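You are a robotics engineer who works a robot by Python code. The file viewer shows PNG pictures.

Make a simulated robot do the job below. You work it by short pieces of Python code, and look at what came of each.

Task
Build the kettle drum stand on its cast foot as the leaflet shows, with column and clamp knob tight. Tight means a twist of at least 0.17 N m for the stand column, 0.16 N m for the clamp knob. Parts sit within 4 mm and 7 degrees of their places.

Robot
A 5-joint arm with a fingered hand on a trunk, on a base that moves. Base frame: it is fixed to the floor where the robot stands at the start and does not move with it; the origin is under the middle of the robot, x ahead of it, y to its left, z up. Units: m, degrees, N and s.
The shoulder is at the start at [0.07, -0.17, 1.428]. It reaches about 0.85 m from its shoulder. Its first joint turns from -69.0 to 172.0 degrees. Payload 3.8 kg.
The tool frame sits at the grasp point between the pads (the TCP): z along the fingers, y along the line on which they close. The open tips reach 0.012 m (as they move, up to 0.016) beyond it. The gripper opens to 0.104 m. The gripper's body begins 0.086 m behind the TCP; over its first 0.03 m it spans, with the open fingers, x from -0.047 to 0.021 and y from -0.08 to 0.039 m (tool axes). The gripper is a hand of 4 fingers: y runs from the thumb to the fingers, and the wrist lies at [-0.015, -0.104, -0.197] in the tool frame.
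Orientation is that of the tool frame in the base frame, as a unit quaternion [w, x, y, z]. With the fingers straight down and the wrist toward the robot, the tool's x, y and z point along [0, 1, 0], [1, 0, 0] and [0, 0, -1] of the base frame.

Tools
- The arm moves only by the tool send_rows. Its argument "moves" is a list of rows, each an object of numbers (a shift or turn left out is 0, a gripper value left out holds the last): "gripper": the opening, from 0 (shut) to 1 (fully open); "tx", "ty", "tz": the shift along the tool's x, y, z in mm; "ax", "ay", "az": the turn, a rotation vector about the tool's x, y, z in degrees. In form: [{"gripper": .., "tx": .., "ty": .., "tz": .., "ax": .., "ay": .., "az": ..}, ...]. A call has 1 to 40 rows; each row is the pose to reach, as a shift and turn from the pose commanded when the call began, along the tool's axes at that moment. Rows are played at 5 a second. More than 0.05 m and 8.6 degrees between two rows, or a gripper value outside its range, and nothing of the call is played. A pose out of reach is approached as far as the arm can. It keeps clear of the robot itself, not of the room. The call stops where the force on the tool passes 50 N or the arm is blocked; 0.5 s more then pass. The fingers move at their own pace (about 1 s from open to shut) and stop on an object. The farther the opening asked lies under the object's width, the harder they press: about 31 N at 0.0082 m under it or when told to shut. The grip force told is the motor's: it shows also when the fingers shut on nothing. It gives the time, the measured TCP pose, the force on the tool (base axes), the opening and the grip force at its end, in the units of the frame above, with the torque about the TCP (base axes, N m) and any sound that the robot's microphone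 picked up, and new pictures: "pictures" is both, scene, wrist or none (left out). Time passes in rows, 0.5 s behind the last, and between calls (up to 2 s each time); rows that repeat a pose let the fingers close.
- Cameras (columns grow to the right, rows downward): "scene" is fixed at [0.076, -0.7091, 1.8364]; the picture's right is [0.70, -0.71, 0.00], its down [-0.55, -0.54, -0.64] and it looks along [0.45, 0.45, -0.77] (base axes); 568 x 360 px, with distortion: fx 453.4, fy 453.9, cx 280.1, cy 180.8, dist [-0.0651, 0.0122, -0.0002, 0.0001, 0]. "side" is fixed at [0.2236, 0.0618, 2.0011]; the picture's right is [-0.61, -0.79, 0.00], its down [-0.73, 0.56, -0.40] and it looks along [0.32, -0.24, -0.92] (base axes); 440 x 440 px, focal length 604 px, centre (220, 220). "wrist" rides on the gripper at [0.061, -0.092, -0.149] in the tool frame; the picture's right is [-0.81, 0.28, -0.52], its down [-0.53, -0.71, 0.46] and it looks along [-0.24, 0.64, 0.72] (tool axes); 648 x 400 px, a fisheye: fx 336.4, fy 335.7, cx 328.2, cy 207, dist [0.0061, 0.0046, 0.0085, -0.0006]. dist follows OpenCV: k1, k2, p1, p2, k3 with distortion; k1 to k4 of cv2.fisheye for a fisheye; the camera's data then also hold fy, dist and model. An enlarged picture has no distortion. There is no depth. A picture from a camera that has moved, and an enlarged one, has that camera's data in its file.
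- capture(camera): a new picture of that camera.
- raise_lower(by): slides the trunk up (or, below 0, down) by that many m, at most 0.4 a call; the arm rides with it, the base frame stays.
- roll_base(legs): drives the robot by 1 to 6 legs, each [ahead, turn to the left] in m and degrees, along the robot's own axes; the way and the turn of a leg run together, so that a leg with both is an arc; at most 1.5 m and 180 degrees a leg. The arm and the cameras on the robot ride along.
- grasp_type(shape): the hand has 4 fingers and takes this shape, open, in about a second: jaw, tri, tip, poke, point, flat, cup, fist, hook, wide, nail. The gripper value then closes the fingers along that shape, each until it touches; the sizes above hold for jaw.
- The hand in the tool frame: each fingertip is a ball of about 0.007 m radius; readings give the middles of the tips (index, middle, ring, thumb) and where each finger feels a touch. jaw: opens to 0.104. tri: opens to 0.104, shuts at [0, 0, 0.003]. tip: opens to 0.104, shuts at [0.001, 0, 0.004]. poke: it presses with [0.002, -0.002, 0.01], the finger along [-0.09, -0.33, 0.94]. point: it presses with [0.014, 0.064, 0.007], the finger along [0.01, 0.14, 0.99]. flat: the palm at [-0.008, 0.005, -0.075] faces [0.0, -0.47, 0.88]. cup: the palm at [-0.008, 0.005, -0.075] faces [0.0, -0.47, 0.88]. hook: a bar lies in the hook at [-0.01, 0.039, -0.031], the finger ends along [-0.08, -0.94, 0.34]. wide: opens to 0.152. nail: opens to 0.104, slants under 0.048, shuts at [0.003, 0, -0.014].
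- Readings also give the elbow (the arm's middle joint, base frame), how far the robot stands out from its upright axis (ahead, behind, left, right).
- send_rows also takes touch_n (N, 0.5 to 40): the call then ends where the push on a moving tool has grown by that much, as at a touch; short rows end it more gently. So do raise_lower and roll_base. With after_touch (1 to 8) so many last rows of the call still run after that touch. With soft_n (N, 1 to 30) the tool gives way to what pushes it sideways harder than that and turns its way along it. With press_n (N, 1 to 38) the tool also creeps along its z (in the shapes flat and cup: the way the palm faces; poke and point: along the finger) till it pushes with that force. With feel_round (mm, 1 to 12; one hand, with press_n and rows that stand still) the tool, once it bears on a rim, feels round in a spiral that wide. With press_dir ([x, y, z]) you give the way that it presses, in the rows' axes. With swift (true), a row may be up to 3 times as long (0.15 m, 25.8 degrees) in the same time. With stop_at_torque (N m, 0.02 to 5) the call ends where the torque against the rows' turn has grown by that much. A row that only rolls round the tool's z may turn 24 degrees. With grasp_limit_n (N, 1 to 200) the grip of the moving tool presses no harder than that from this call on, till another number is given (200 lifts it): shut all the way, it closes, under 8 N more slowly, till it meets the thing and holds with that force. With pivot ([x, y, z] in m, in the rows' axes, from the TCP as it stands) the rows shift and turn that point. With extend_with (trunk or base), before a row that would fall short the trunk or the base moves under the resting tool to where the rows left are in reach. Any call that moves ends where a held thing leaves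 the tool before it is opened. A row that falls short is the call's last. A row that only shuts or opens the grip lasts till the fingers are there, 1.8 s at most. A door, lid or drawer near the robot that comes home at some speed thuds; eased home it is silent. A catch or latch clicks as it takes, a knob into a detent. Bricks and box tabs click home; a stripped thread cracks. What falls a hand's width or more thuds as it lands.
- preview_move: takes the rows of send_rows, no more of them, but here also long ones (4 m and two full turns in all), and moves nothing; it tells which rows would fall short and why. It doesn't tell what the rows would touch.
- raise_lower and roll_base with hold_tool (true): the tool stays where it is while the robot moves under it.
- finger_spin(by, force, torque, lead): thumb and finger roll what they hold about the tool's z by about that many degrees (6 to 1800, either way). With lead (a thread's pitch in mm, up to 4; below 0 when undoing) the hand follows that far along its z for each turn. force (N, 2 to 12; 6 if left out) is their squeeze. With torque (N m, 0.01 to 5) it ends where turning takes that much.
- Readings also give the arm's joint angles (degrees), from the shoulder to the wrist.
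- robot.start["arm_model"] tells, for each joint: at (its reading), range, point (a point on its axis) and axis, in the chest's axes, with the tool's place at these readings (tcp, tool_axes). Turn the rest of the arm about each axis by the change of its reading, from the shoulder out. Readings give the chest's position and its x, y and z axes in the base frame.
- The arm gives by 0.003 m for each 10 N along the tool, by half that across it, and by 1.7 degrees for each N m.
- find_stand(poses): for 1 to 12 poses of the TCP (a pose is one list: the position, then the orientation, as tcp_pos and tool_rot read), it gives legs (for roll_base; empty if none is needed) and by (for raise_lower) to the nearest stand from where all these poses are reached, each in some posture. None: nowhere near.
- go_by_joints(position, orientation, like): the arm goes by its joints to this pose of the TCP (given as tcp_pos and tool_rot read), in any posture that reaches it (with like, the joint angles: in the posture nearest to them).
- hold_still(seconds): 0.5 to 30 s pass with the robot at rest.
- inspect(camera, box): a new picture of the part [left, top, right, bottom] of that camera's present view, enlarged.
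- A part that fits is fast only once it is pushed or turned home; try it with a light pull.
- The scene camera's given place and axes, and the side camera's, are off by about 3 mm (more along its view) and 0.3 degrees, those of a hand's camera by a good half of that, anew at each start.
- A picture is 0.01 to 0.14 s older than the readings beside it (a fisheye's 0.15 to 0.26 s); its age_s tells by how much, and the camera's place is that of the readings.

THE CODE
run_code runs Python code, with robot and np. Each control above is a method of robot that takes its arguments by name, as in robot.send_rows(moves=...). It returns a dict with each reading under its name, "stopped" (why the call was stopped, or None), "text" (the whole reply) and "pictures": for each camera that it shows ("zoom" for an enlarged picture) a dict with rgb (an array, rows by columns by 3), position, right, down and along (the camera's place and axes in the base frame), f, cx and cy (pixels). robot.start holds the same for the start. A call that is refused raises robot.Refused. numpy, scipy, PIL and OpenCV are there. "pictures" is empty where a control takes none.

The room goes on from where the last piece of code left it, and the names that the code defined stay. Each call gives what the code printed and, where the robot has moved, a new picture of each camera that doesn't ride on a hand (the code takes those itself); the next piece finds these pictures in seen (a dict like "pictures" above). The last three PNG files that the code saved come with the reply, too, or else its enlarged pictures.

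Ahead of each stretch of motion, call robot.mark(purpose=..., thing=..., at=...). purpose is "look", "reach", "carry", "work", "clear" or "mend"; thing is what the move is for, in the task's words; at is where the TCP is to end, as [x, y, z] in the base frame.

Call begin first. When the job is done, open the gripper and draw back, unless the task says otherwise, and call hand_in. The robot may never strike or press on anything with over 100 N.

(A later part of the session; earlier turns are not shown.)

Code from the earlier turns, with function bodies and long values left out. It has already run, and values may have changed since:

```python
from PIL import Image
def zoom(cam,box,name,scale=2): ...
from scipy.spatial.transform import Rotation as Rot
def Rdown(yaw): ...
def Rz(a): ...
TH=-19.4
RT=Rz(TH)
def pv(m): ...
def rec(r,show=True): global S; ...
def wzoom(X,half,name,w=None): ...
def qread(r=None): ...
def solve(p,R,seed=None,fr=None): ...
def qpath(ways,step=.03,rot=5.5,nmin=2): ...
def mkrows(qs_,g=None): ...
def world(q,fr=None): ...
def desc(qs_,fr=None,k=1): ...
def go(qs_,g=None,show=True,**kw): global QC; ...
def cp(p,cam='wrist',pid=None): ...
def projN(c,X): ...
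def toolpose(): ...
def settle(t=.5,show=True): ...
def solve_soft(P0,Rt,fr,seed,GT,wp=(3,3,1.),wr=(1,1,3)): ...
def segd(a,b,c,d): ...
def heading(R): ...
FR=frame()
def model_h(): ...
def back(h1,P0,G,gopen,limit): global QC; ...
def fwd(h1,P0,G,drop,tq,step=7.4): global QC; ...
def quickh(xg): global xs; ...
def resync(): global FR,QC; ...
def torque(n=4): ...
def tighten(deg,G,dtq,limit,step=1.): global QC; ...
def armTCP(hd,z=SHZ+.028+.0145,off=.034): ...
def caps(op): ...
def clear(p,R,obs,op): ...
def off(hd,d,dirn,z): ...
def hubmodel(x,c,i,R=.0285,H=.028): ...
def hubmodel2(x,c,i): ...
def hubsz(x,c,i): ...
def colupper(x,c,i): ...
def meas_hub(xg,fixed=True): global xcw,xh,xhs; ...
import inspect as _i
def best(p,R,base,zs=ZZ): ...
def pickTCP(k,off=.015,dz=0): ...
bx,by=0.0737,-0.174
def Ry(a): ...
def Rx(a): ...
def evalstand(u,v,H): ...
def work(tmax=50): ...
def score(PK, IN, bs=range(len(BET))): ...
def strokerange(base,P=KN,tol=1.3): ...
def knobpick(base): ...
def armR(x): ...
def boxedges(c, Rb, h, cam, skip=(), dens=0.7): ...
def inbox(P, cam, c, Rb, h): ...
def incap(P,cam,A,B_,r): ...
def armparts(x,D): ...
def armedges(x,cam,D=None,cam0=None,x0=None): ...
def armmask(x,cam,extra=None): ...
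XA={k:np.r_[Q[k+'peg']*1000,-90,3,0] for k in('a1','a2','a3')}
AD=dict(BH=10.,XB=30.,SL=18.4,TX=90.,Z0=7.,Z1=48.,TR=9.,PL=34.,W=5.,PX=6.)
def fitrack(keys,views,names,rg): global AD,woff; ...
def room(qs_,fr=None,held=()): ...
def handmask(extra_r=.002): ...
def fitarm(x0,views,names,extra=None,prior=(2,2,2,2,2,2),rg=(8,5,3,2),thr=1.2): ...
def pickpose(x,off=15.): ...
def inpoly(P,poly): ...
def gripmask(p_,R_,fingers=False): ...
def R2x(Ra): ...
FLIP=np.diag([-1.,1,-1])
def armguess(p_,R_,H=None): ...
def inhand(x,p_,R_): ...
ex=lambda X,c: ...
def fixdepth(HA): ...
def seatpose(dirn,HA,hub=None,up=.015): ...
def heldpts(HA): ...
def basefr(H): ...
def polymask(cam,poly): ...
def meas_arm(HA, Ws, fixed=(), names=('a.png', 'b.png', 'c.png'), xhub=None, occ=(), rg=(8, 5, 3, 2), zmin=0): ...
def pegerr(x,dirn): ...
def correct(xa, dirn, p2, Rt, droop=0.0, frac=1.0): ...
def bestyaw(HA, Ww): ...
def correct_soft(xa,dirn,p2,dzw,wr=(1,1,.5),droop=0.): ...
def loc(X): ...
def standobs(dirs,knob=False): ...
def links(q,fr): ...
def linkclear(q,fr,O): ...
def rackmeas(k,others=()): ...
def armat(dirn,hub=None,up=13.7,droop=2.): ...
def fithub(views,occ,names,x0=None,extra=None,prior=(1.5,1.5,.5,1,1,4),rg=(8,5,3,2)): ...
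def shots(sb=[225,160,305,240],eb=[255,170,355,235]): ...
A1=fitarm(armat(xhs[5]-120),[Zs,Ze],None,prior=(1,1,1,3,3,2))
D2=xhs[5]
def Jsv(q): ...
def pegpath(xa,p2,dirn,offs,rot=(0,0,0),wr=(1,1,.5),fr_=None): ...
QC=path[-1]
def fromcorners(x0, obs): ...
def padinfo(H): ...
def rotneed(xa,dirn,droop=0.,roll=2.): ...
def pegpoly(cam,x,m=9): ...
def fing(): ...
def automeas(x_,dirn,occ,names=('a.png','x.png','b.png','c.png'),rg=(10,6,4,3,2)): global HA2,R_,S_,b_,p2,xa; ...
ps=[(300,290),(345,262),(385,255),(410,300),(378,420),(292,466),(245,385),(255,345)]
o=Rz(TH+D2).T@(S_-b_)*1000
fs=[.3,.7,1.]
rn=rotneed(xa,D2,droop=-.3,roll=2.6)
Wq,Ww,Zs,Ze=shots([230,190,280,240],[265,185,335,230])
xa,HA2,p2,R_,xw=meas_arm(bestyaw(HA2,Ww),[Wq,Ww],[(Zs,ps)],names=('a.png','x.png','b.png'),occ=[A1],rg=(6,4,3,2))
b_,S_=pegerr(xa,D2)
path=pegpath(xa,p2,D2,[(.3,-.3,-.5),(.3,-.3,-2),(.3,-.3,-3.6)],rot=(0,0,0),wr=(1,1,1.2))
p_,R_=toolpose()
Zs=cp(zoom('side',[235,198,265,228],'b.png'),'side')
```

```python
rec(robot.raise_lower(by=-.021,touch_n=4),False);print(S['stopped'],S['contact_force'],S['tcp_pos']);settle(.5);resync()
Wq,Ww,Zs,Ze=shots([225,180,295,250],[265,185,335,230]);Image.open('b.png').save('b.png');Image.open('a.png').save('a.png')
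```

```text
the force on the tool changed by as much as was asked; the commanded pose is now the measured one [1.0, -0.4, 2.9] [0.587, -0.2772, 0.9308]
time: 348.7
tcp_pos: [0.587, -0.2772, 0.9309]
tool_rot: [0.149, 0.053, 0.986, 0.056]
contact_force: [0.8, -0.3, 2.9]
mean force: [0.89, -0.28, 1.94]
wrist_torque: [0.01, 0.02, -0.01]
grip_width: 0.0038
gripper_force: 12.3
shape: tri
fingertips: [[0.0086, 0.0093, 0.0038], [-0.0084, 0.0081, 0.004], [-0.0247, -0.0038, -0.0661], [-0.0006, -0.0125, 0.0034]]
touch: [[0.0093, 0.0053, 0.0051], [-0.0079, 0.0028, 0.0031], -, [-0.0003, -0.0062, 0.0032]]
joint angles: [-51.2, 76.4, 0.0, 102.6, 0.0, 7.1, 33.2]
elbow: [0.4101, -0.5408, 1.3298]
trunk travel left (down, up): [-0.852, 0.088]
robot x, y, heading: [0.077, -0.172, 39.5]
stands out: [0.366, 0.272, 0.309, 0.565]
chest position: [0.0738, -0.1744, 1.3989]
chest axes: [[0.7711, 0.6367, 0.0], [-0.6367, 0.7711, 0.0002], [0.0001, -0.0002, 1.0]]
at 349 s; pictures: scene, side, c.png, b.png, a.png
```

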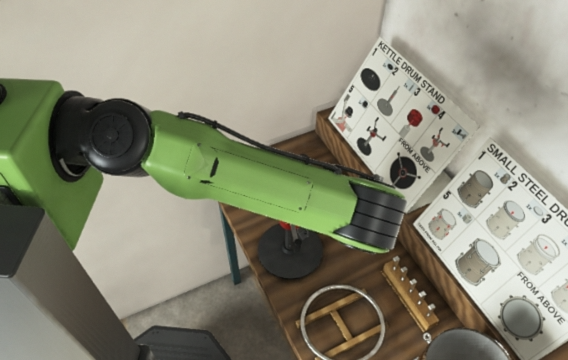

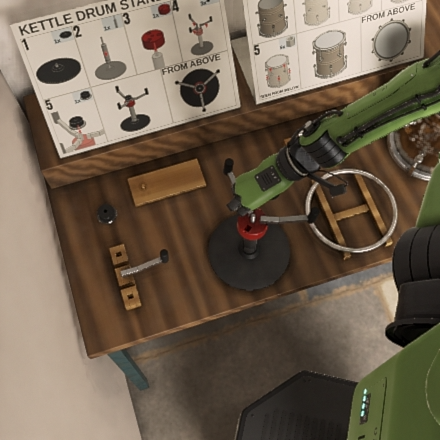

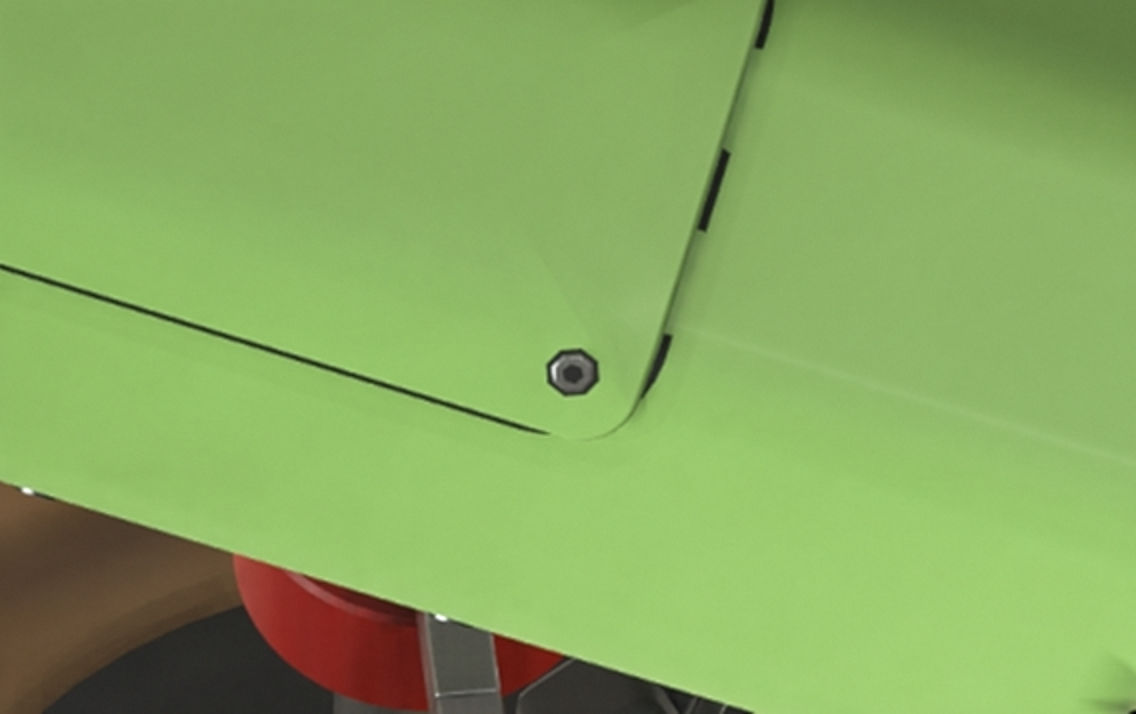

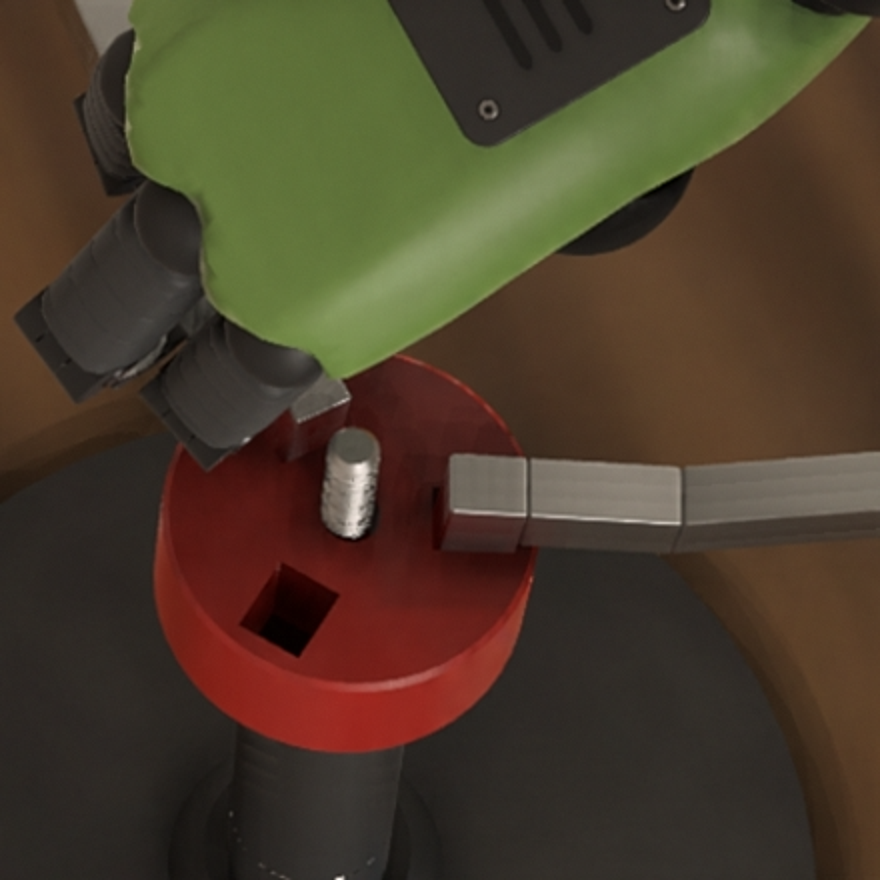

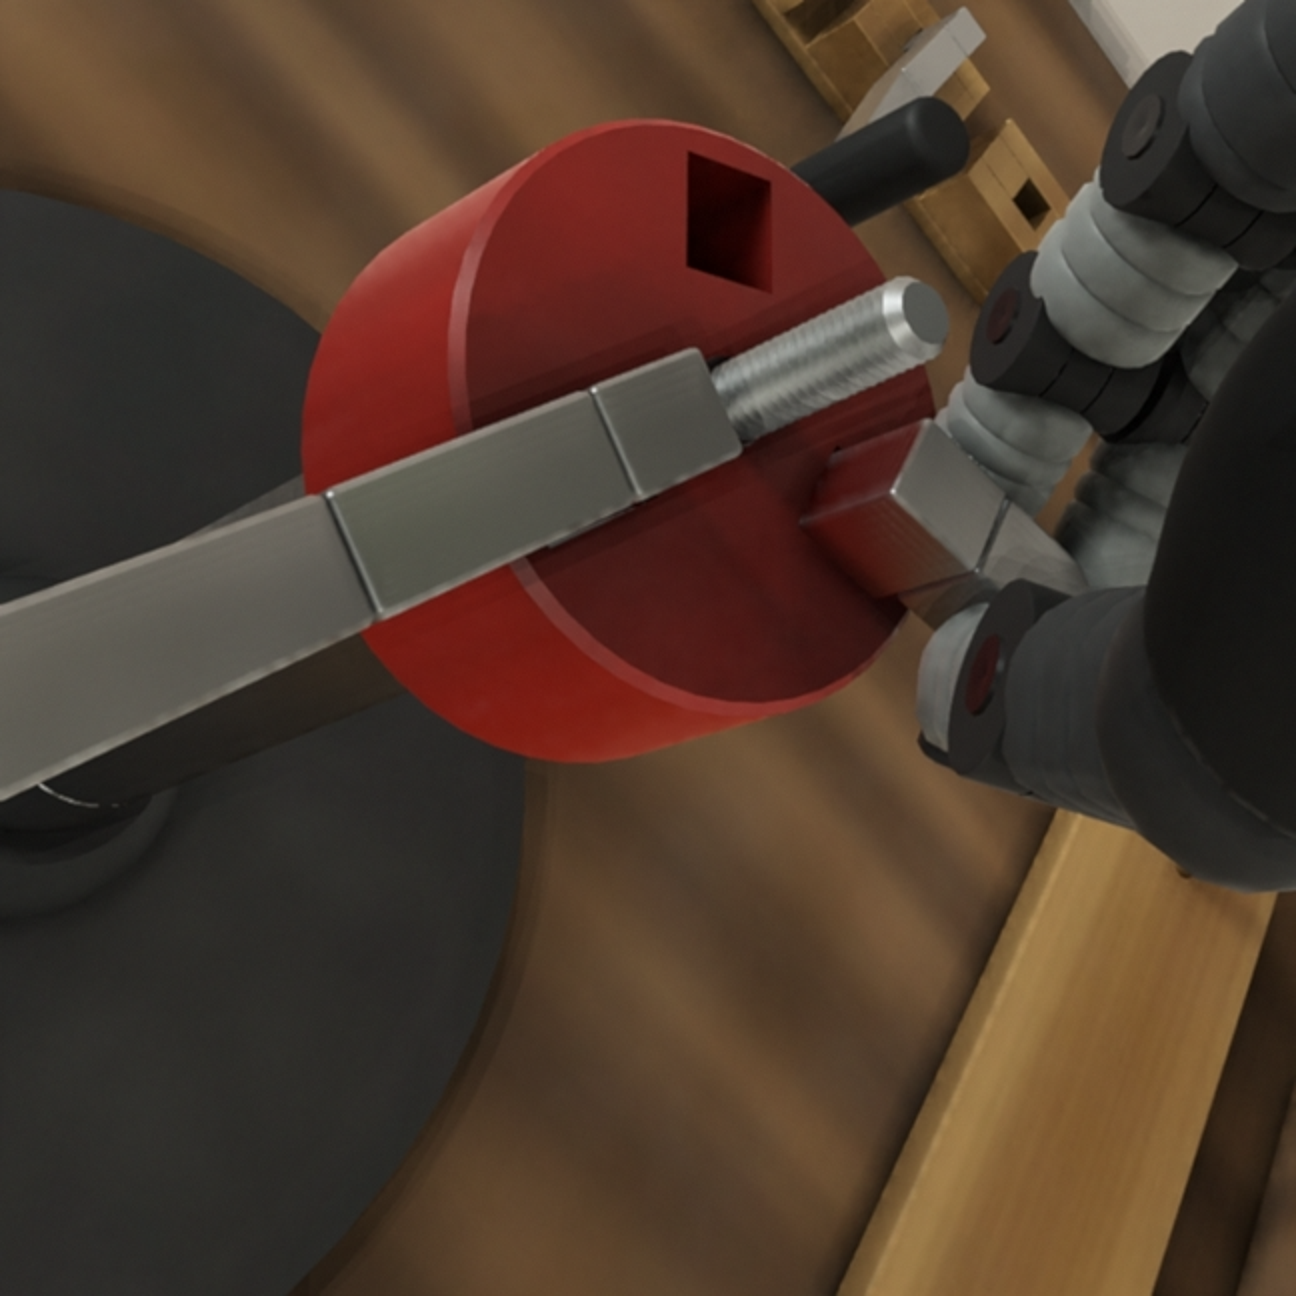

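```python
xhs=fithub([Zs,dict(Wq)],[A1,armat(D2)],None,prior=(1,1,1,2,2,3),extra=lambda X,c:gripmask(*toolpose(),True)(X,c)&((c is not Zs)|(projN(c,X)[:,1]>232)))
AXc=np.array([556.6,-271.8])/1000
GF=np.array([0,-.001,.004])
resync();p0,R0_=world(QC,FR);g0=p0+R0_@GF;d0=np.degrees(np.arctan2(*(g0[:2]-AXc)[::-1]))-TH;r0=np.linalg.norm(g0[:2]-AXc);print('fork now',d0,r0,g0[2],xhs[5])
def forkpath(dend,n,lagend=12,show=True):
    q=QC;out=[];dR0=Rot.from_matrix(Rdown(TH+d0+90).T@R0_).as_rotvec()
    for s in np.arange(1,n+1)/n:
        s=.6*s+.4*(3*s*s-2*s**3);d=d0+(dend-d0)*s;k=min(1,s*3.);k=3*k*k-2*k**3
        r=r0+(.043-r0)*k;z=g0[2]+(.9262-g0[2])*k
        Rt=Rdown(TH+d+90+lagend*s*s)@Rot.from_rotvec(dR0*(1-k)).as_matrix()
        q,e=solve_soft(np.r_[AXc+r*np.array([np.cos(np.radians(d+TH)),np.sin(np.radians(d+TH))]),z],Rt,FR,q,GF,wp=(3,3,3),wr=(.4,.4,.4));out.append(q)
        p,R=world(q,FR);Rd=Rz(TH+d)
        fb=[Rd.T@(p+R@np.array(t)-np.r_[AXc,.9305])*1000 for t in([.009,.015,.004],[-.009,.015,.004],[0,-.015,.0035])]
        if show: print('%4d'%d,q.round().astype(int),'tilt %2.0f yaw %3.0f'%(np.degrees(np.arccos(-R[2,2])),heading(R)-d-90),[f.round().astype(int).tolist() for f in fb],'links %d'%(1000*linkclear(q,FR,standobs([d,d-120]))))
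    return out
path=forkpath(-128,30)
```

```text
fit [ 555.13 -271.62  917.55   -0.09   -1.96   10.  ] sd [0.04 0.04 0.04 0.16 0.14 0.19] inliers 131 of 144
fork now 8.578332467272402 0.03208844837738011 0.9269807799573874 9.995860866750895
   5 [-52  78 103   5  36] tilt 17 yaw   6 [[22, 15, -4], [39, 17, 1], [34, -14, -5]] links 38
   2 [-52  79 104   2  40] tilt 15 yaw   6 [[22, 15, -4], [40, 17, 0], [34, -14, -4]] links 39
  -1 [-53  80 106  -2  45] tilt 13 yaw   6 [[23, 15, -5], [40, 17, -1], [35, -14, -4]] links 40
  -5 [-53  81 108  -7  50] tilt 12 yaw   5 [[24, 15, -5], [42, 17, -2], [36, -14, -4]] links 40
  -9 [-53  81 109 -11  55] tilt 10 yaw   4 [[26, 15, -5], [44, 17, -2], [37, -14, -3]] links 41
 -13 [-54  82 109 -14  61] tilt  9 yaw   3 [[28, 16, -5], [45, 16, -3], [38, -14, -3]] links 39
 -18 [-54  83 110 -17  67] tilt  7 yaw   2 [[29, 16, -6], [47, 16, -3], [39, -14, -3]] links 35
 -22 [-55  84 111 -20  74] tilt  6 yaw   1 [[31, 16, -6], [49, 16, -4], [41, -14, -3]] links 32
 -27 [-56  85 112 -23  80] tilt  5 yaw   0 [[33, 16, -6], [51, 16, -5], [42, -14, -3]] links 29
 -32 [-57  85 113 -27  85] tilt  5 yaw  -0 [[34, 16, -6], [52, 16, -5], [43, -14, -3]] links 28
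 -38 [-56  84 114 -31  88] tilt  5 yaw  -0 [[34, 16, -6], [52, 16, -5], [43, -14, -3]] links 27
 -43 [-56  82 116 -35  91] tilt  4 yaw   0 [[34, 16, -6], [52, 16, -5], [43, -14, -3]] links 27
 -48 [-55  80 117 -38  93] tilt  4 yaw   1 [[34, 16, -5], [52, 16, -5], [43, -14, -3]] links 26
 -54 [-55  78 118 -42  95] tilt  3 yaw   2 [[34, 16, -5], [52, 16, -5], [43, -14, -3]] links 25
 -59 [-54  75 119 -46  96] tilt  2 yaw   2 [[33, 16, -5], [51, 16, -5], [44, -14, -3]] links 24
 -65 [-52  72 121 -50  97] tilt  1 yaw   3 [[33, 15, -5], [51, 16, -4], [44, -14, -4]] links 23
 -70 [-51  69 122 -54  97] tilt  0 yaw   4 [[33, 15, -4], [51, 17, -4], [44, -14, -4]] links 23
 -75 [-48  65 123 -59  96] tilt  0 yaw   5 [[33, 15, -4], [51, 17, -4], [44, -14, -4]] links 22
 -81 [-46  61 124 -64  96] tilt  0 yaw   5 [[33, 15, -4], [51, 17, -4], [44, -14, -4]] links 22
 -86 [-44  57 125 -68  95] tilt  0 yaw   6 [[32, 15, -4], [50, 17, -4], [44, -14, -4]] links 22
 -91 [-42  54 126 -73  95] tilt  0 yaw   6 [[32, 15, -4], [50, 17, -4], [45, -14, -4]] links 23
 -96 [-40  51 126 -77  95] tilt  0 yaw   7 [[32, 15, -4], [50, 17, -4], [45, -14, -4]] links 23
-101 [-38  48 127 -81  96] tilt  0 yaw   8 [[32, 15, -4], [50, 17, -4], [45, -14, -4]] links 23
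-105 [-36  46 127 -85  96] tilt  1 yaw   8 [[32, 14, -5], [50, 17, -5], [45, -14, -4]] links 23
-110 [-34  44 127 -88  97] tilt  1 yaw   9 [[32, 14, -5], [49, 17, -5], [45, -14, -3]] links 23
-114 [-32  42 127 -92  98] tilt  2 yaw  10 [[31, 14, -5], [49, 17, -5], [45, -14, -3]] links 23
-118 [-31  41 127 -94  99] tilt  2 yaw  10 [[31, 14, -5], [49, 17, -5], [46, -14, -3]] links 24
-121 [-30  40 126 -97 100] tilt  3 yaw  11 [[31, 14, -5], [49, 17, -5], [46, -14, -3]] links 24
-125 [-28  38 126 -99 101] tilt  3 yaw  12 [[31, 14, -5], [49, 17, -5], [46, -14, -3]] links 24
-127 [ -27   37  126 -101  102] tilt  3 yaw  12 [[31, 14, -5], [48, 18, -5], [46, -14, -3]] links 24
at 349 s; pictures: none, as the robot has not moved
```

```python
src=_i.getsource(forkpath).replace('.9262','.9274');exec(src)
path=forkpath(-128,28,show=False)
rows=[{'gripper':.16}]+[dict(w,gripper=.16) for w in mkrows(path)]
print(pv(rows))
pe_,Re_=world(path[-1],FR)
robot.mark(purpose='work',thing='hub',at=pe_.round(4).tolist())
rec(robot.send_rows(moves=rows,touch_n=6));print(qread()-path[-1]);resync()
p_,R_=toolpose();Wq=cp(wzoom(p_+R_@[.02,0,.02],150,'a.png'));Zs=cp(zoom('side',[185,160,315,290],'b.png'),'side')
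```

```text
every row is in reach
time: 355.8
tcp_pos: [0.5222, -0.2977, 0.9321]
tool_rot: [-0.029, 0.925, 0.38, -0.011]
contact_force: [0.9, -0.1, 0.1]
wrist_torque: [0.0, 0.0, -0.01]
grip_width: 0.0169
gripper_force: 0.0
shape: tri
fingertips: [[0.0078, 0.016, 0.0041], [-0.0091, 0.016, 0.0038], [-0.0244, -0.0069, -0.0545], [0.0002, -0.0177, 0.0032]]
joint angles: [-27.4, 37.4, 0.0, 126.0, 0.0, -100.7, 102.0]
elbow: [0.2919, -0.4834, 1.148]
joints allow a turn about the tool's z of: [20.0, -10.0]
trunk travel left (down, up): [-0.852, 0.088]
robot x, y, heading: [0.077, -0.172, 39.5]
stands out: [0.337, 0.272, 0.309, 0.452]
chest position: [0.0742, -0.1747, 1.4009]
chest axes: [[0.7711, 0.6367, -0.0001], [-0.6367, 0.7711, 0.0002], [0.0002, -0.0001, 1.0]]
[-0.1842 -0.1581 -0.2514  0.3884  0.047 ]
at 356 s; pictures: scene, side, a.png, b.png
```

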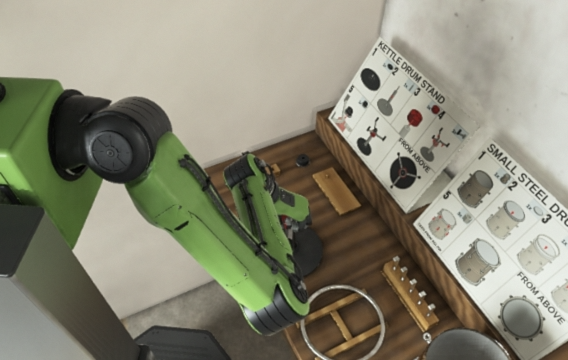

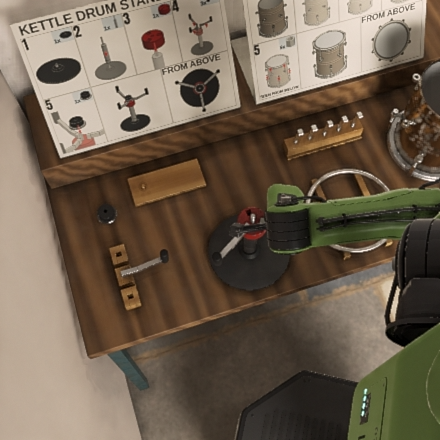

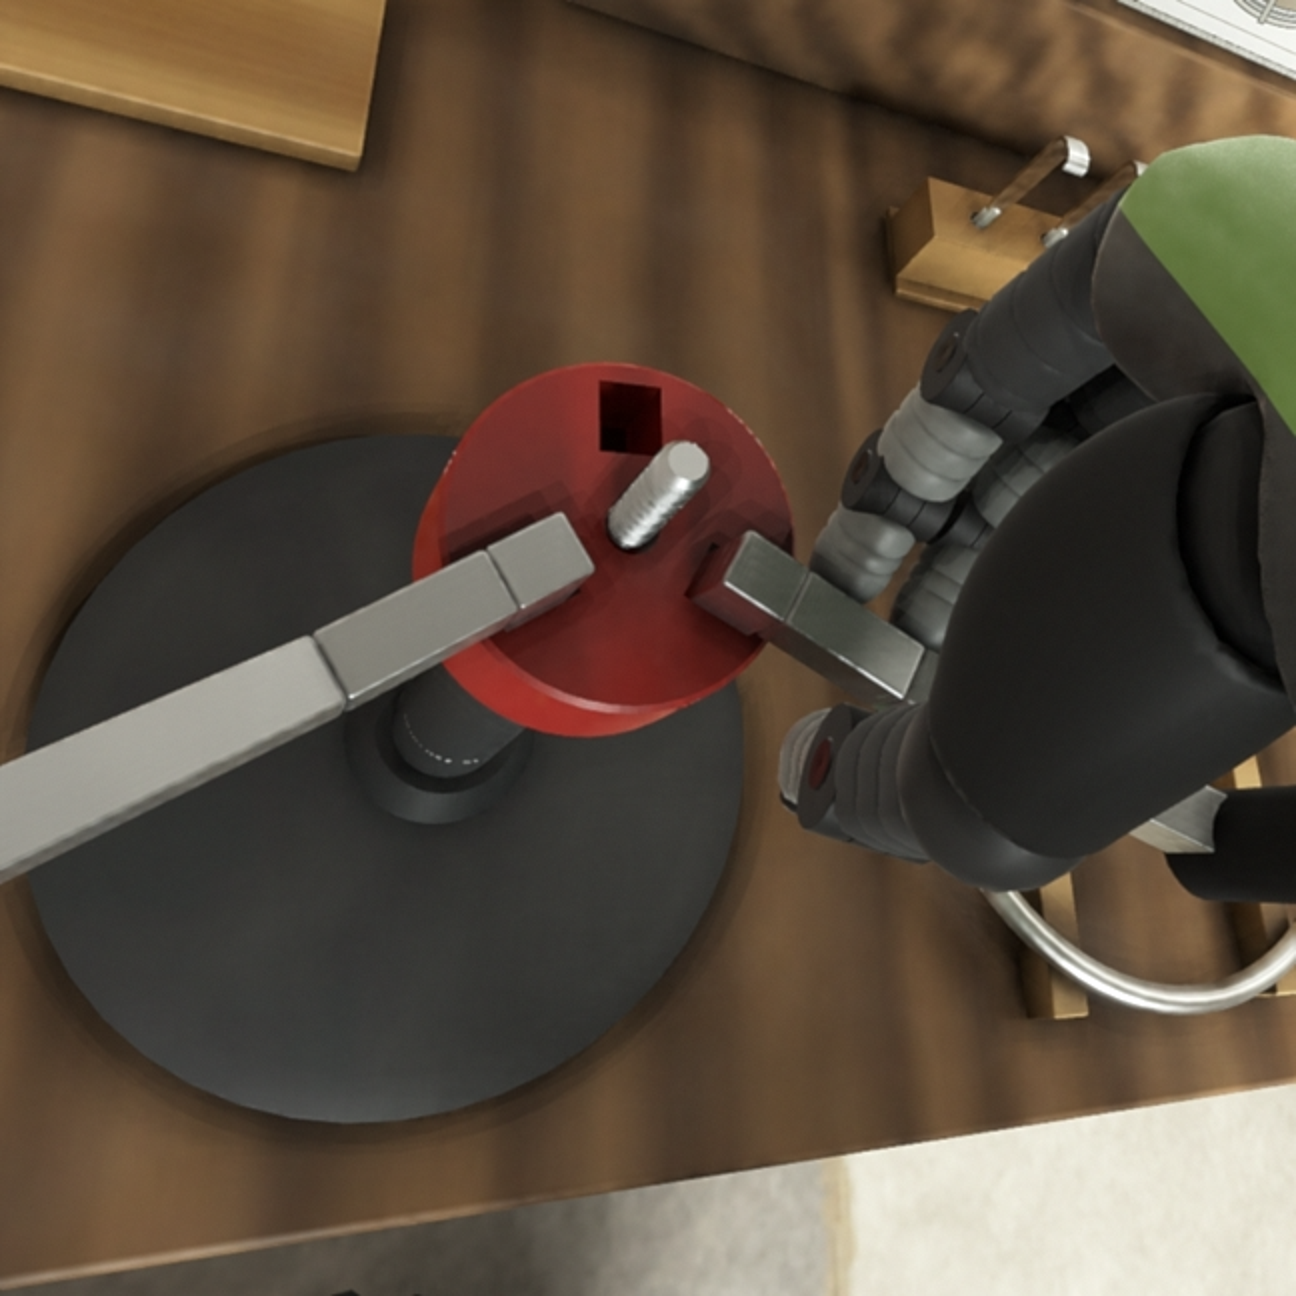

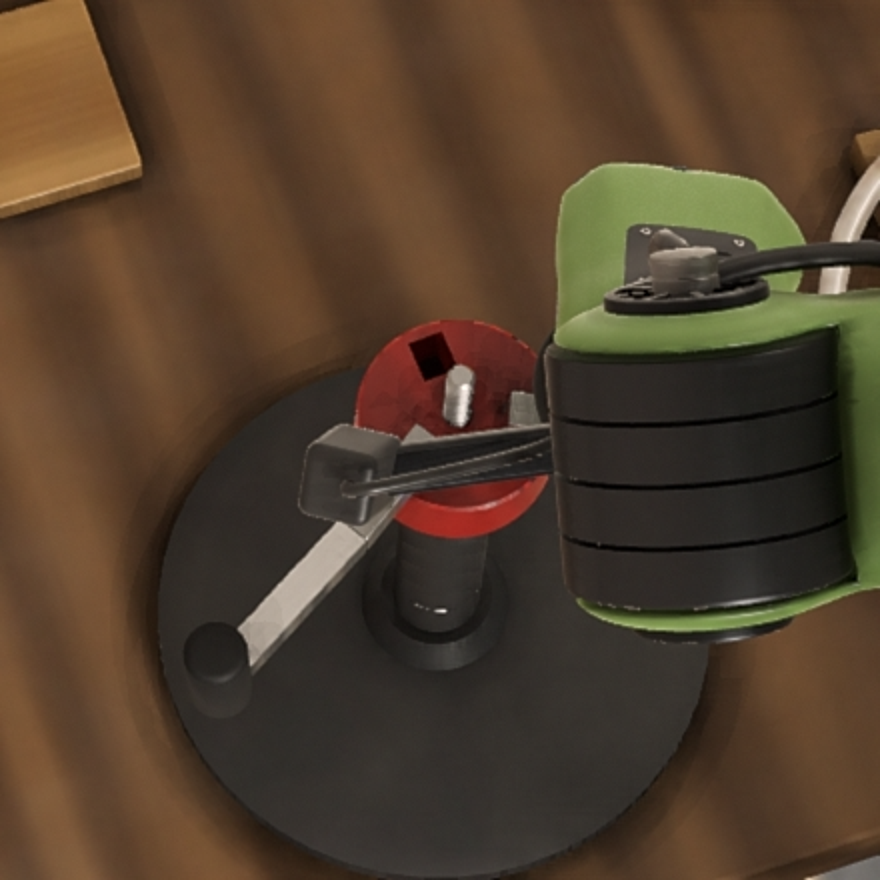

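```python
x0=np.r_[556.0,-271.6,917.2,-1,0.3,1.5];p_,R_=toolpose();gf=gripmask(p_,R_,True)
xw=fithub([Wq],[armat(121.5,x0),armat(-118.5,x0)],['a.png'],x0=x0,prior=(2,2,1,2,2,6),extra=lambda X,c:gf(X,c),rg=(12,8,5,3,2))
D3=xw[5];OB=standobs([D3+120,D3-120])
def handclear(q,fr,O,op=.03,held=None):
    p,R=world(q,fr);c=clear(p,R,O,op)
    if held is not None:
        x=armguess(p,R,held);P_=armparts(x,AD);C=x[:3]/1000;Ra=armR(x)
        for a,b,r in((C,C+Ra@[0,0,-.028],.007),(C,C+Ra@[.09,0,.016],.007),(P_[3][0],P_[3][1],.01)): c=min(c,min(segd(a,b,A,B_)-r-ro for A,B_,ro in O))
    return c
o=FR[0]+[0,0,.08]
print('turn out:',[(H,round(1000*handclear(QC,(o,H+TH),OB,.02)),round(1000*linkclear(QC,(o,H+TH),OB))) for H in range(59,101,6)])
P,R=pickpose(XA['a2'])
for H in(94,97,100):
    s=best(P,R,(bx,by,H+TH));fr=(np.array([bx,by,s[5]]),H+TH);print(H,s.round(2),round(linkclear(s[:5],fr,OB)*1000))
    room([QC],(o,H+TH))
```

```text
fit [ 555.52 -271.8   917.64   -3.1     2.09    2.79] sd [0.09 0.13 0.17 0.27 0.39 0.33] inliers 71 of 76
turn out: [(59, 49, 94), (65, 51, 114), (71, 28, 92), (77, 19, 84), (83, 40, 91), (89, 81, 113), (95, 125, 144)]
94 [-16.28  38.59  80.62 -67.38 105.08   1.37] 12
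max v -0.086  max u 0.052  min z 0.999
97 [-17.69  38.43  75.68 -63.13 108.28   1.39] 24
max v -0.072  max u 0.036  min z 0.999
100 [-18.77  38.11  70.63 -58.99 111.25   1.41] 35
max v -0.059  max u 0.019  min z 0.999
at 356 s; pictures: a.png
```

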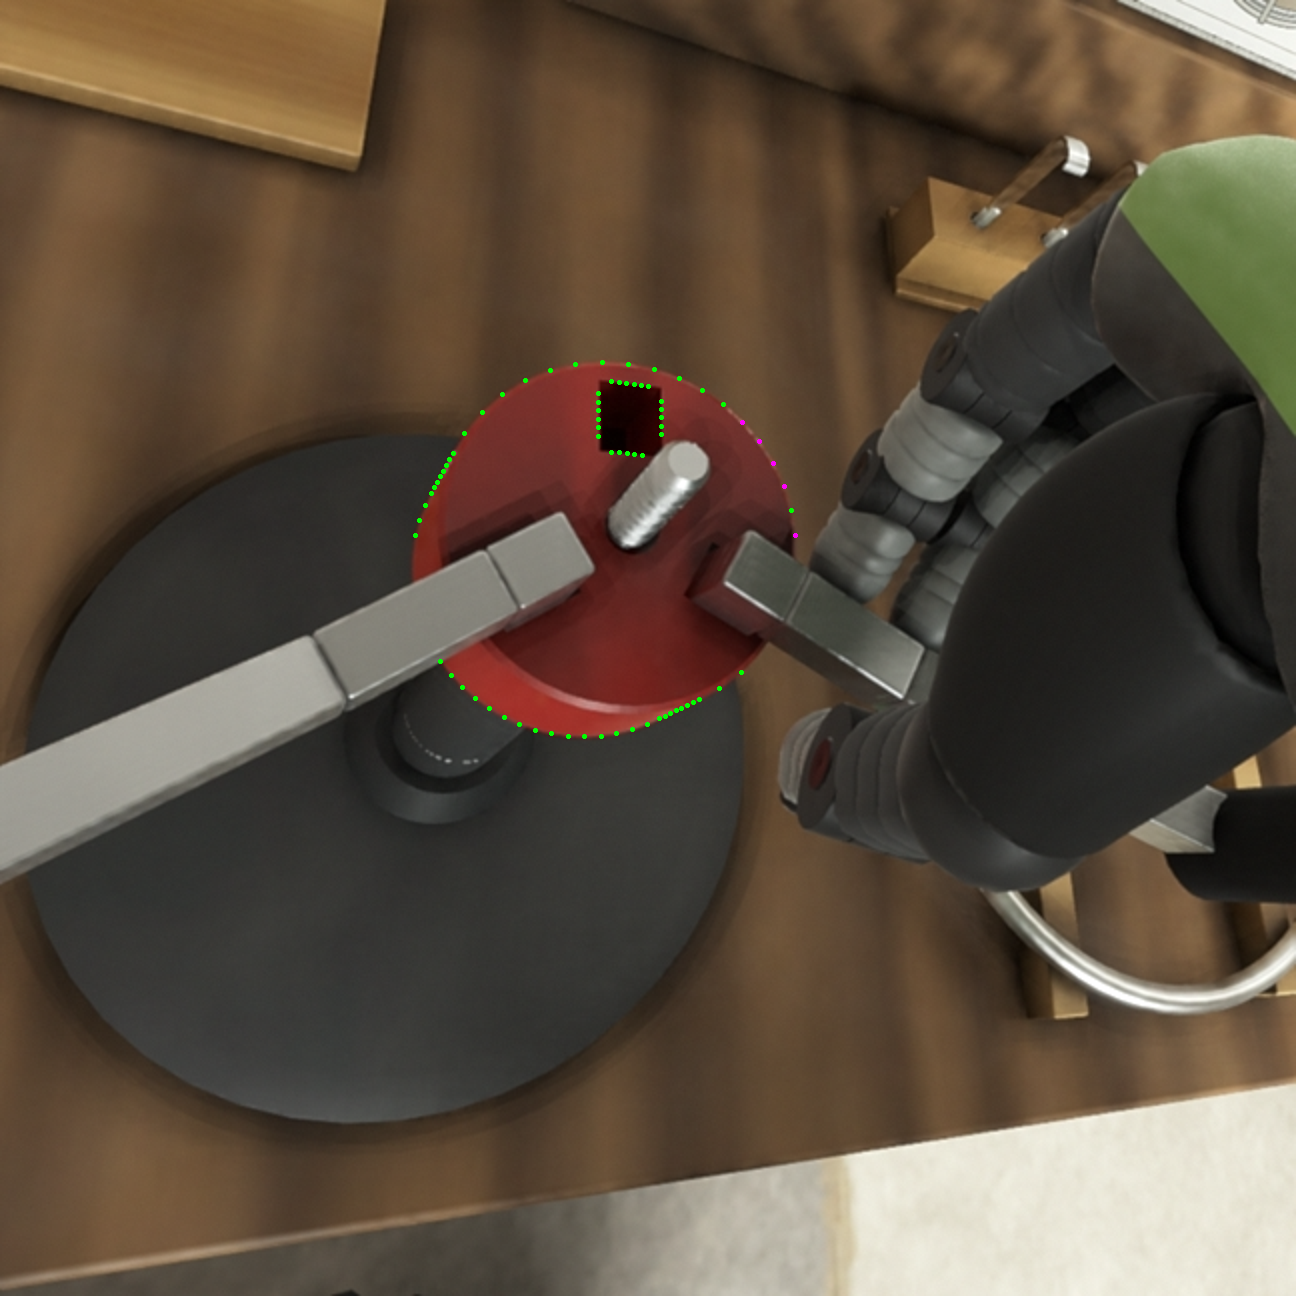

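```python
xhs=np.r_[555.6,-271.7,917.6,xw[3:]]
H0=(np.array([.0128,.0003,-.0012]),Ry(1.)@Rx(1.)@FLIP)
Ps,Rs=seatpose(D3,H0,up=.0137)
for H in(62,64,66,68): 
    s=best(Ps,Rs,(bx,by,H+TH));print(H,None if s is None else s.round(2))
robot.mark(purpose='clear',thing='second arm',at=[0.522,-0.298,1.012])
rec(robot.raise_lower(by=.08),False);print(S['tcp_pos'],S['stopped'],S['contact_force'])
assert S['tcp_pos'][2]>1.005 and not S['stopped']
resync()
P,R=pickpose(XA['a2']);P=P+RT@np.array([.0005,-.0005,-.0007])
robot.mark(purpose='reach',thing='third arm',at=P.round(4).tolist())
rec(robot.roll_base(legs=[[0,round(99+TH-FR[1],1)]]),False);resync();print(S['robot x, y, heading'],S['stopped'])
q_,dz=solve(P,R,seed=[-18,38,72,-60,110]);print(q_,dz)
path=qpath([q_]);desc(path,k=2);room(path);print(min(linkclear(q,FR,OB) for q in path),linkclear(q_,(FR[0]+[0,0,dz],FR[1]),OB))
Zs=cp(zoom('side',[185,160,315,290],'b.png'),'side');Ze=cp(zoom('scene',[230,170,350,265],'c.png'),'scene')
```

```text
62 [-57.27  85.35  99.38   8.35  59.48   1.4 ]
64 [-57.6   82.22  97.51   9.19  57.97   1.42]
66 [-57.83  79.16  95.55  10.13  56.54   1.43]
68 [-57.96  76.15  93.49  11.17  55.18   1.44]
[0.5217, -0.2963, 1.0112] None [0.1, -0.3, 0.5]
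[0.077, -0.174, 79.3] None
[-18.9568  38.3515  73.8642 -61.2572 110.2765] -0.07885630151574285
[-27  38 124 -99 103] tbl [-0.0283 -0.1269  1.0013] tilt 3.2 hd 13
[-26  38 115 -92 104] tbl [-0.0022 -0.1161  0.9719] tilt 2.6 hd 11
[-24  38 104 -84 106] tbl [ 0.0351 -0.1086  0.9355] tilt 2.1 hd 8
[-22  38  92 -75 108] tbl [ 0.0773 -0.1091  0.9002] tilt 2.2 hd 5
[-20  38  81 -67 109] tbl [ 0.1155 -0.1169  0.8725] tilt 2.8 hd 2
[-19  38  74 -61 110] tbl [ 0.1407 -0.1259  0.8565] tilt 3.3 hd 0
max v -0.033  max u 0.200  min z 0.844
0.09100342125345023 0.02838708732595781
at 360 s; pictures: scene, side, b.png, c.png
```

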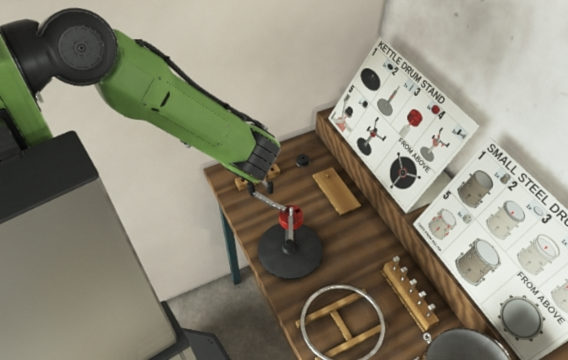

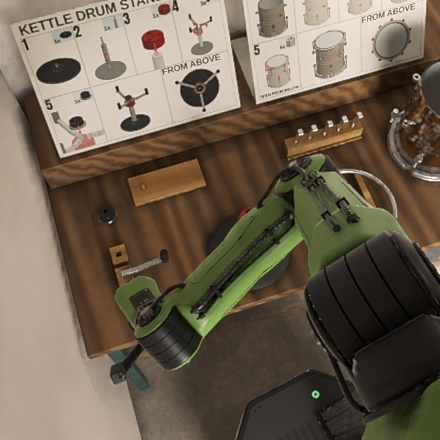

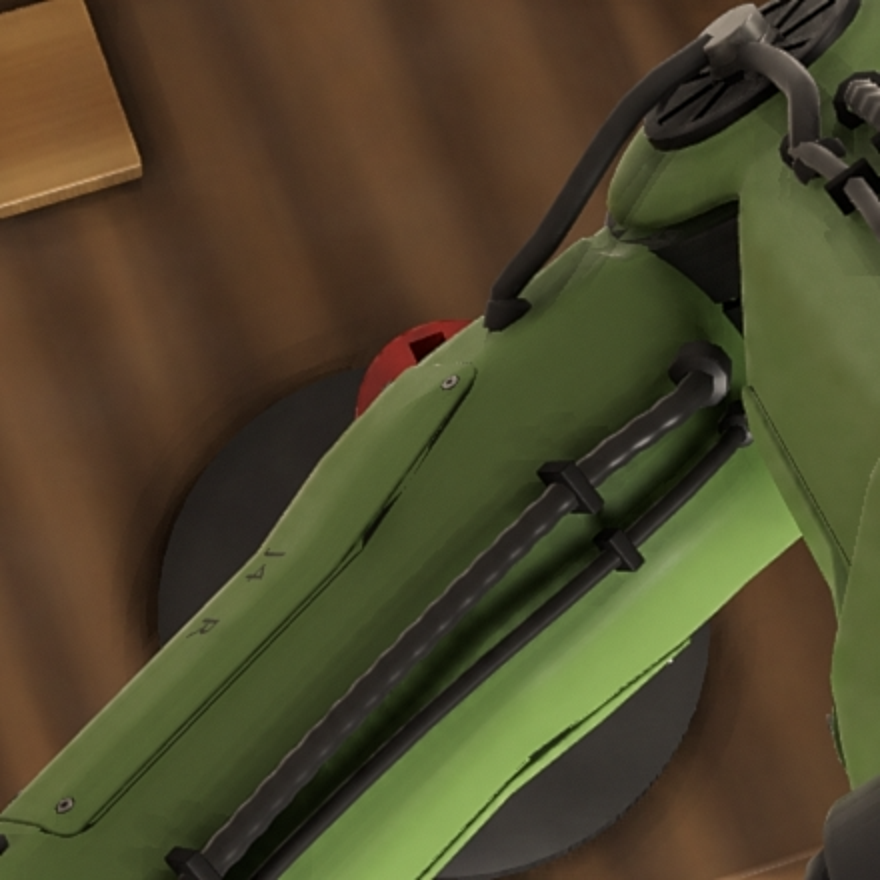

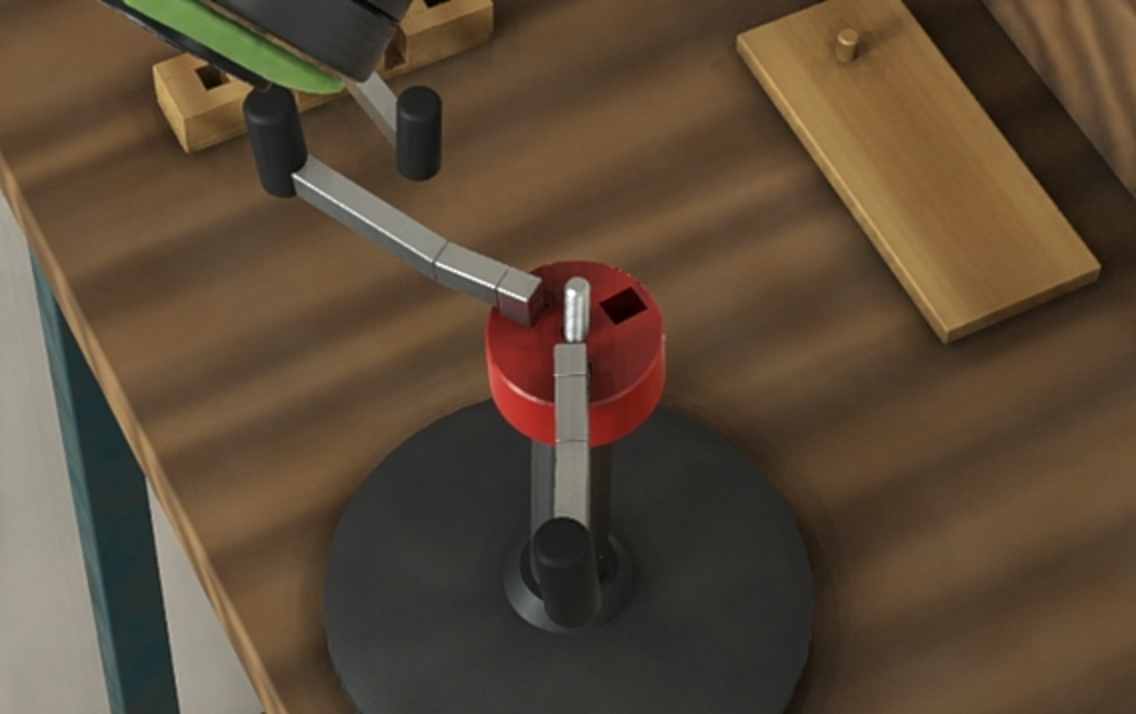

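```python
P,R=pickpose(XA['a2'],off=18.);P=P+RT@np.array([.0005,-.001,-.0012])
q_,dz=solve(P,R,seed=q_);path=qpath([q_])
go(path,g=.28,show=False);assert 'out of reach' not in S['text']
rec(robot.raise_lower(by=round(P[2]-S['tcp_pos'][2],4)),False);settle(.5);resync()
x3=rackmeas('a2');p_,R_=toolpose();padinfo(inhand(x3,p_,R_))
```

```text
time: 364.3
tcp_pos: [0.6634, -0.0402, 0.7773]
tool_rot: [-0.015, 0.816, 0.578, 0.025]
contact_force: [0.5, -0.3, 0.3]
mean force: [0.08, 0.09, -0.14]
wrist_torque: [0.0, 0.02, 0.05]
grip_width: 0.0273
gripper_force: 0.2
shape: tri
fingertips: [[0.0084, 0.0211, 0.004], [-0.0089, 0.0207, 0.0036], [-0.0244, -0.0069, -0.0545], [-0.001, -0.0221, 0.003]]
joint angles: [-19.6, 38.4, 0.0, 74.3, 0.0, -61.2, 110.9]
elbow: [0.4469, -0.2385, 1.1396]
trunk travel left (down, up): [-0.852, 0.088]
robot x, y, heading: [0.077, -0.174, 79.2]
stands out: [0.327, 0.272, 0.309, 0.612]
chest position: [0.0741, -0.1738, 1.4001]
chest axes: [[0.1888, 0.982, 0.0], [-0.982, 0.1888, 0.0002], [0.0002, -0.0001, 1.0]]
fit [673.44 -22.88 779.51 -89.73   3.39   0.4 ] sd [0.21 0.14 0.39 0.13 0.23 0.27] inliers 77 of 93
want - tool (u,v,z mm) [1.7445 4.3205 0.0802]
want - tool (u,v,z mm) [1.616  4.3642 0.2909]
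finger balls in the arm frame (along, across, up): [[11.0, 19.5, -5.3], [28.3, 19.0, -4.9], [20.3, -23.8, -4.1]]
at 364 s; pictures: scene, side, a.png
```

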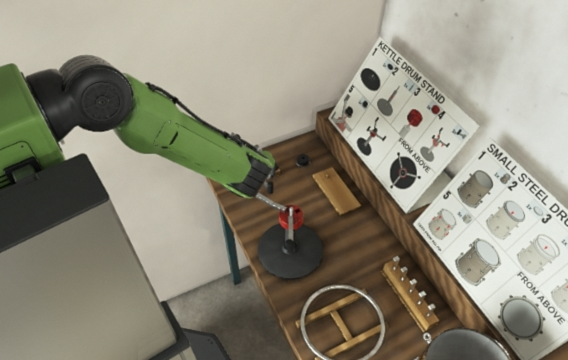

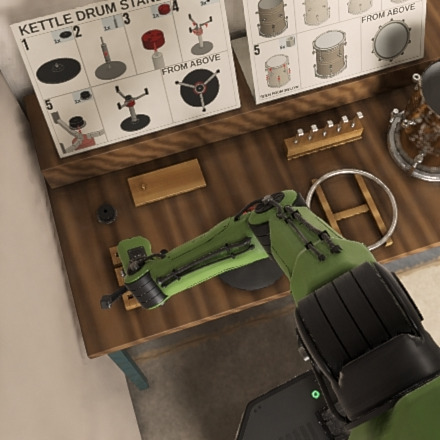

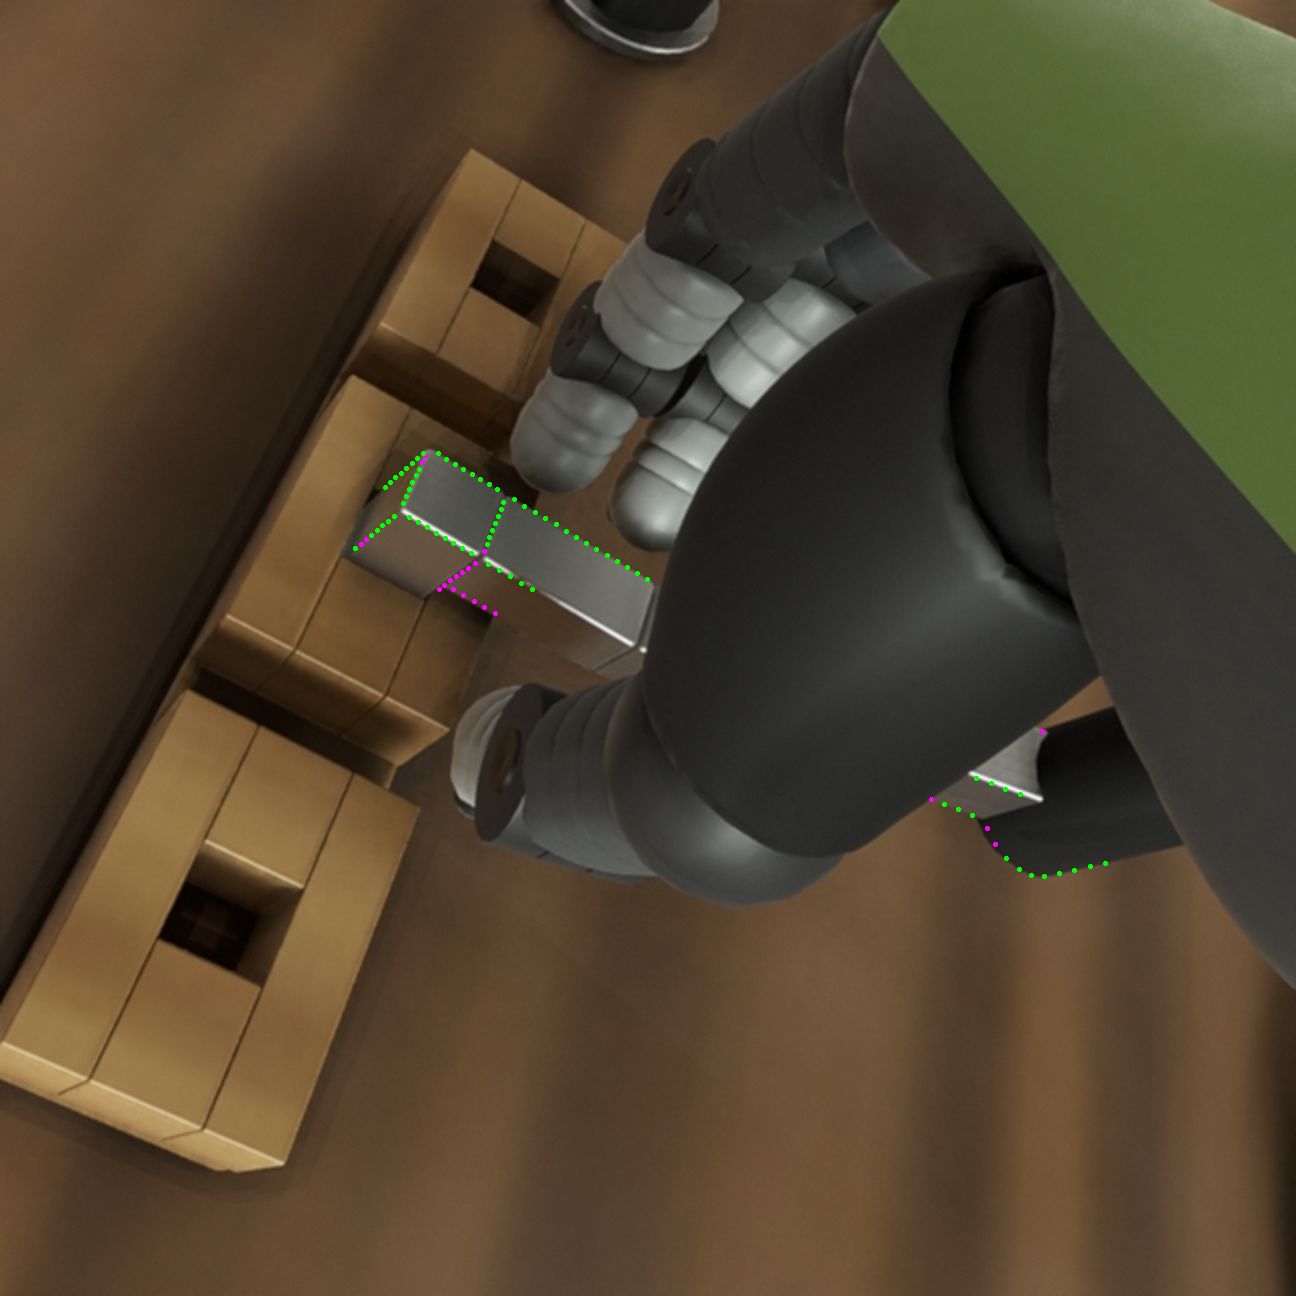

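```python
p,R=world(QC,FR);q_,e=solve_soft(p+RT@np.array([.0012,0,-.0005]),R,FR,QC,np.zeros(3),wp=(10,10,5));print(e.round(2))
rows=mkrows([q_]);rows=[dict(rows[0],gripper=.2),dict(rows[0],gripper=0.)]
rec(robot.send_rows(moves=rows,grasp_limit_n=12),False);QC=q_;fing();print(S['contact_force'],S.get('touch'))
assert sum(t is not None for t in S['touch'])==3 and .003<S['grip_width']<.0095
robot.mark(purpose='carry',thing='third arm',at=Ps.round(4).tolist())
rec(robot.raise_lower(by=.08),False);fing();settle(.5,False);fing();resync()
p_,R_=toolpose();Ww=cp(wzoom(p_+R_@[-.015,0,.01],130,'a.png'))
H0=(np.array([.0185,.0003,-.0012]),Ry(.5)@Rx(1.)@FLIP)
xg=fitarm(armguess(p_,R_,bestyaw(H0,Ww)),[Ww],['a.png'],gripmask(p_,R_),prior=(1,1,.5,2,1,1),rg=(8,5,3,2),thr=1.)
HA=fixdepth(inhand(xg,p_,R_));print(HA[0]*1000,np.degrees(Rot.from_matrix(HA[1]@FLIP).as_rotvec()));padinfo(HA)
```

```text
[-0.    0.   -0.   -0.   -0.03  0.  ]
366.2 0.0061 12.1 [[9.3, 9.9, 4.2], [-9.1, 10.4, 3.3], [0.5, -9.3, 3.3]]
[-0.1, 0.9, -0.2] [[0.0092, 0.0055, 0.0048], [-0.0091, 0.0048, 0.0032], None, [-0.0002, -0.005, 0.0034]]
367.6 0.0058 11.5 [[7.1, 10.0, 3.8], [-8.1, 9.3, 3.5], [0.5, -9.3, 3.3]]
368.2 0.0058 11.5 [[7.1, 10.0, 3.8], [-8.1, 9.3, 3.5], [0.5, -9.3, 3.3]]
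yaw start -0.7000000000000064
fit [674.47 -25.05 859.59 -89.9    3.98  -1.32] sd [0.09 0.06 0.16 0.07 0.09 0.11] inliers 135 of 152
[19.1266  0.1313 -2.4689] [ 1.6229  0.4884 -0.0526]
finger balls in the arm frame (along, across, up): [[12.1, 10.0, -5.9], [27.3, 9.3, -5.5], [18.7, -9.3, -5.9]]
at 368 s; pictures: scene, side, a.png
```

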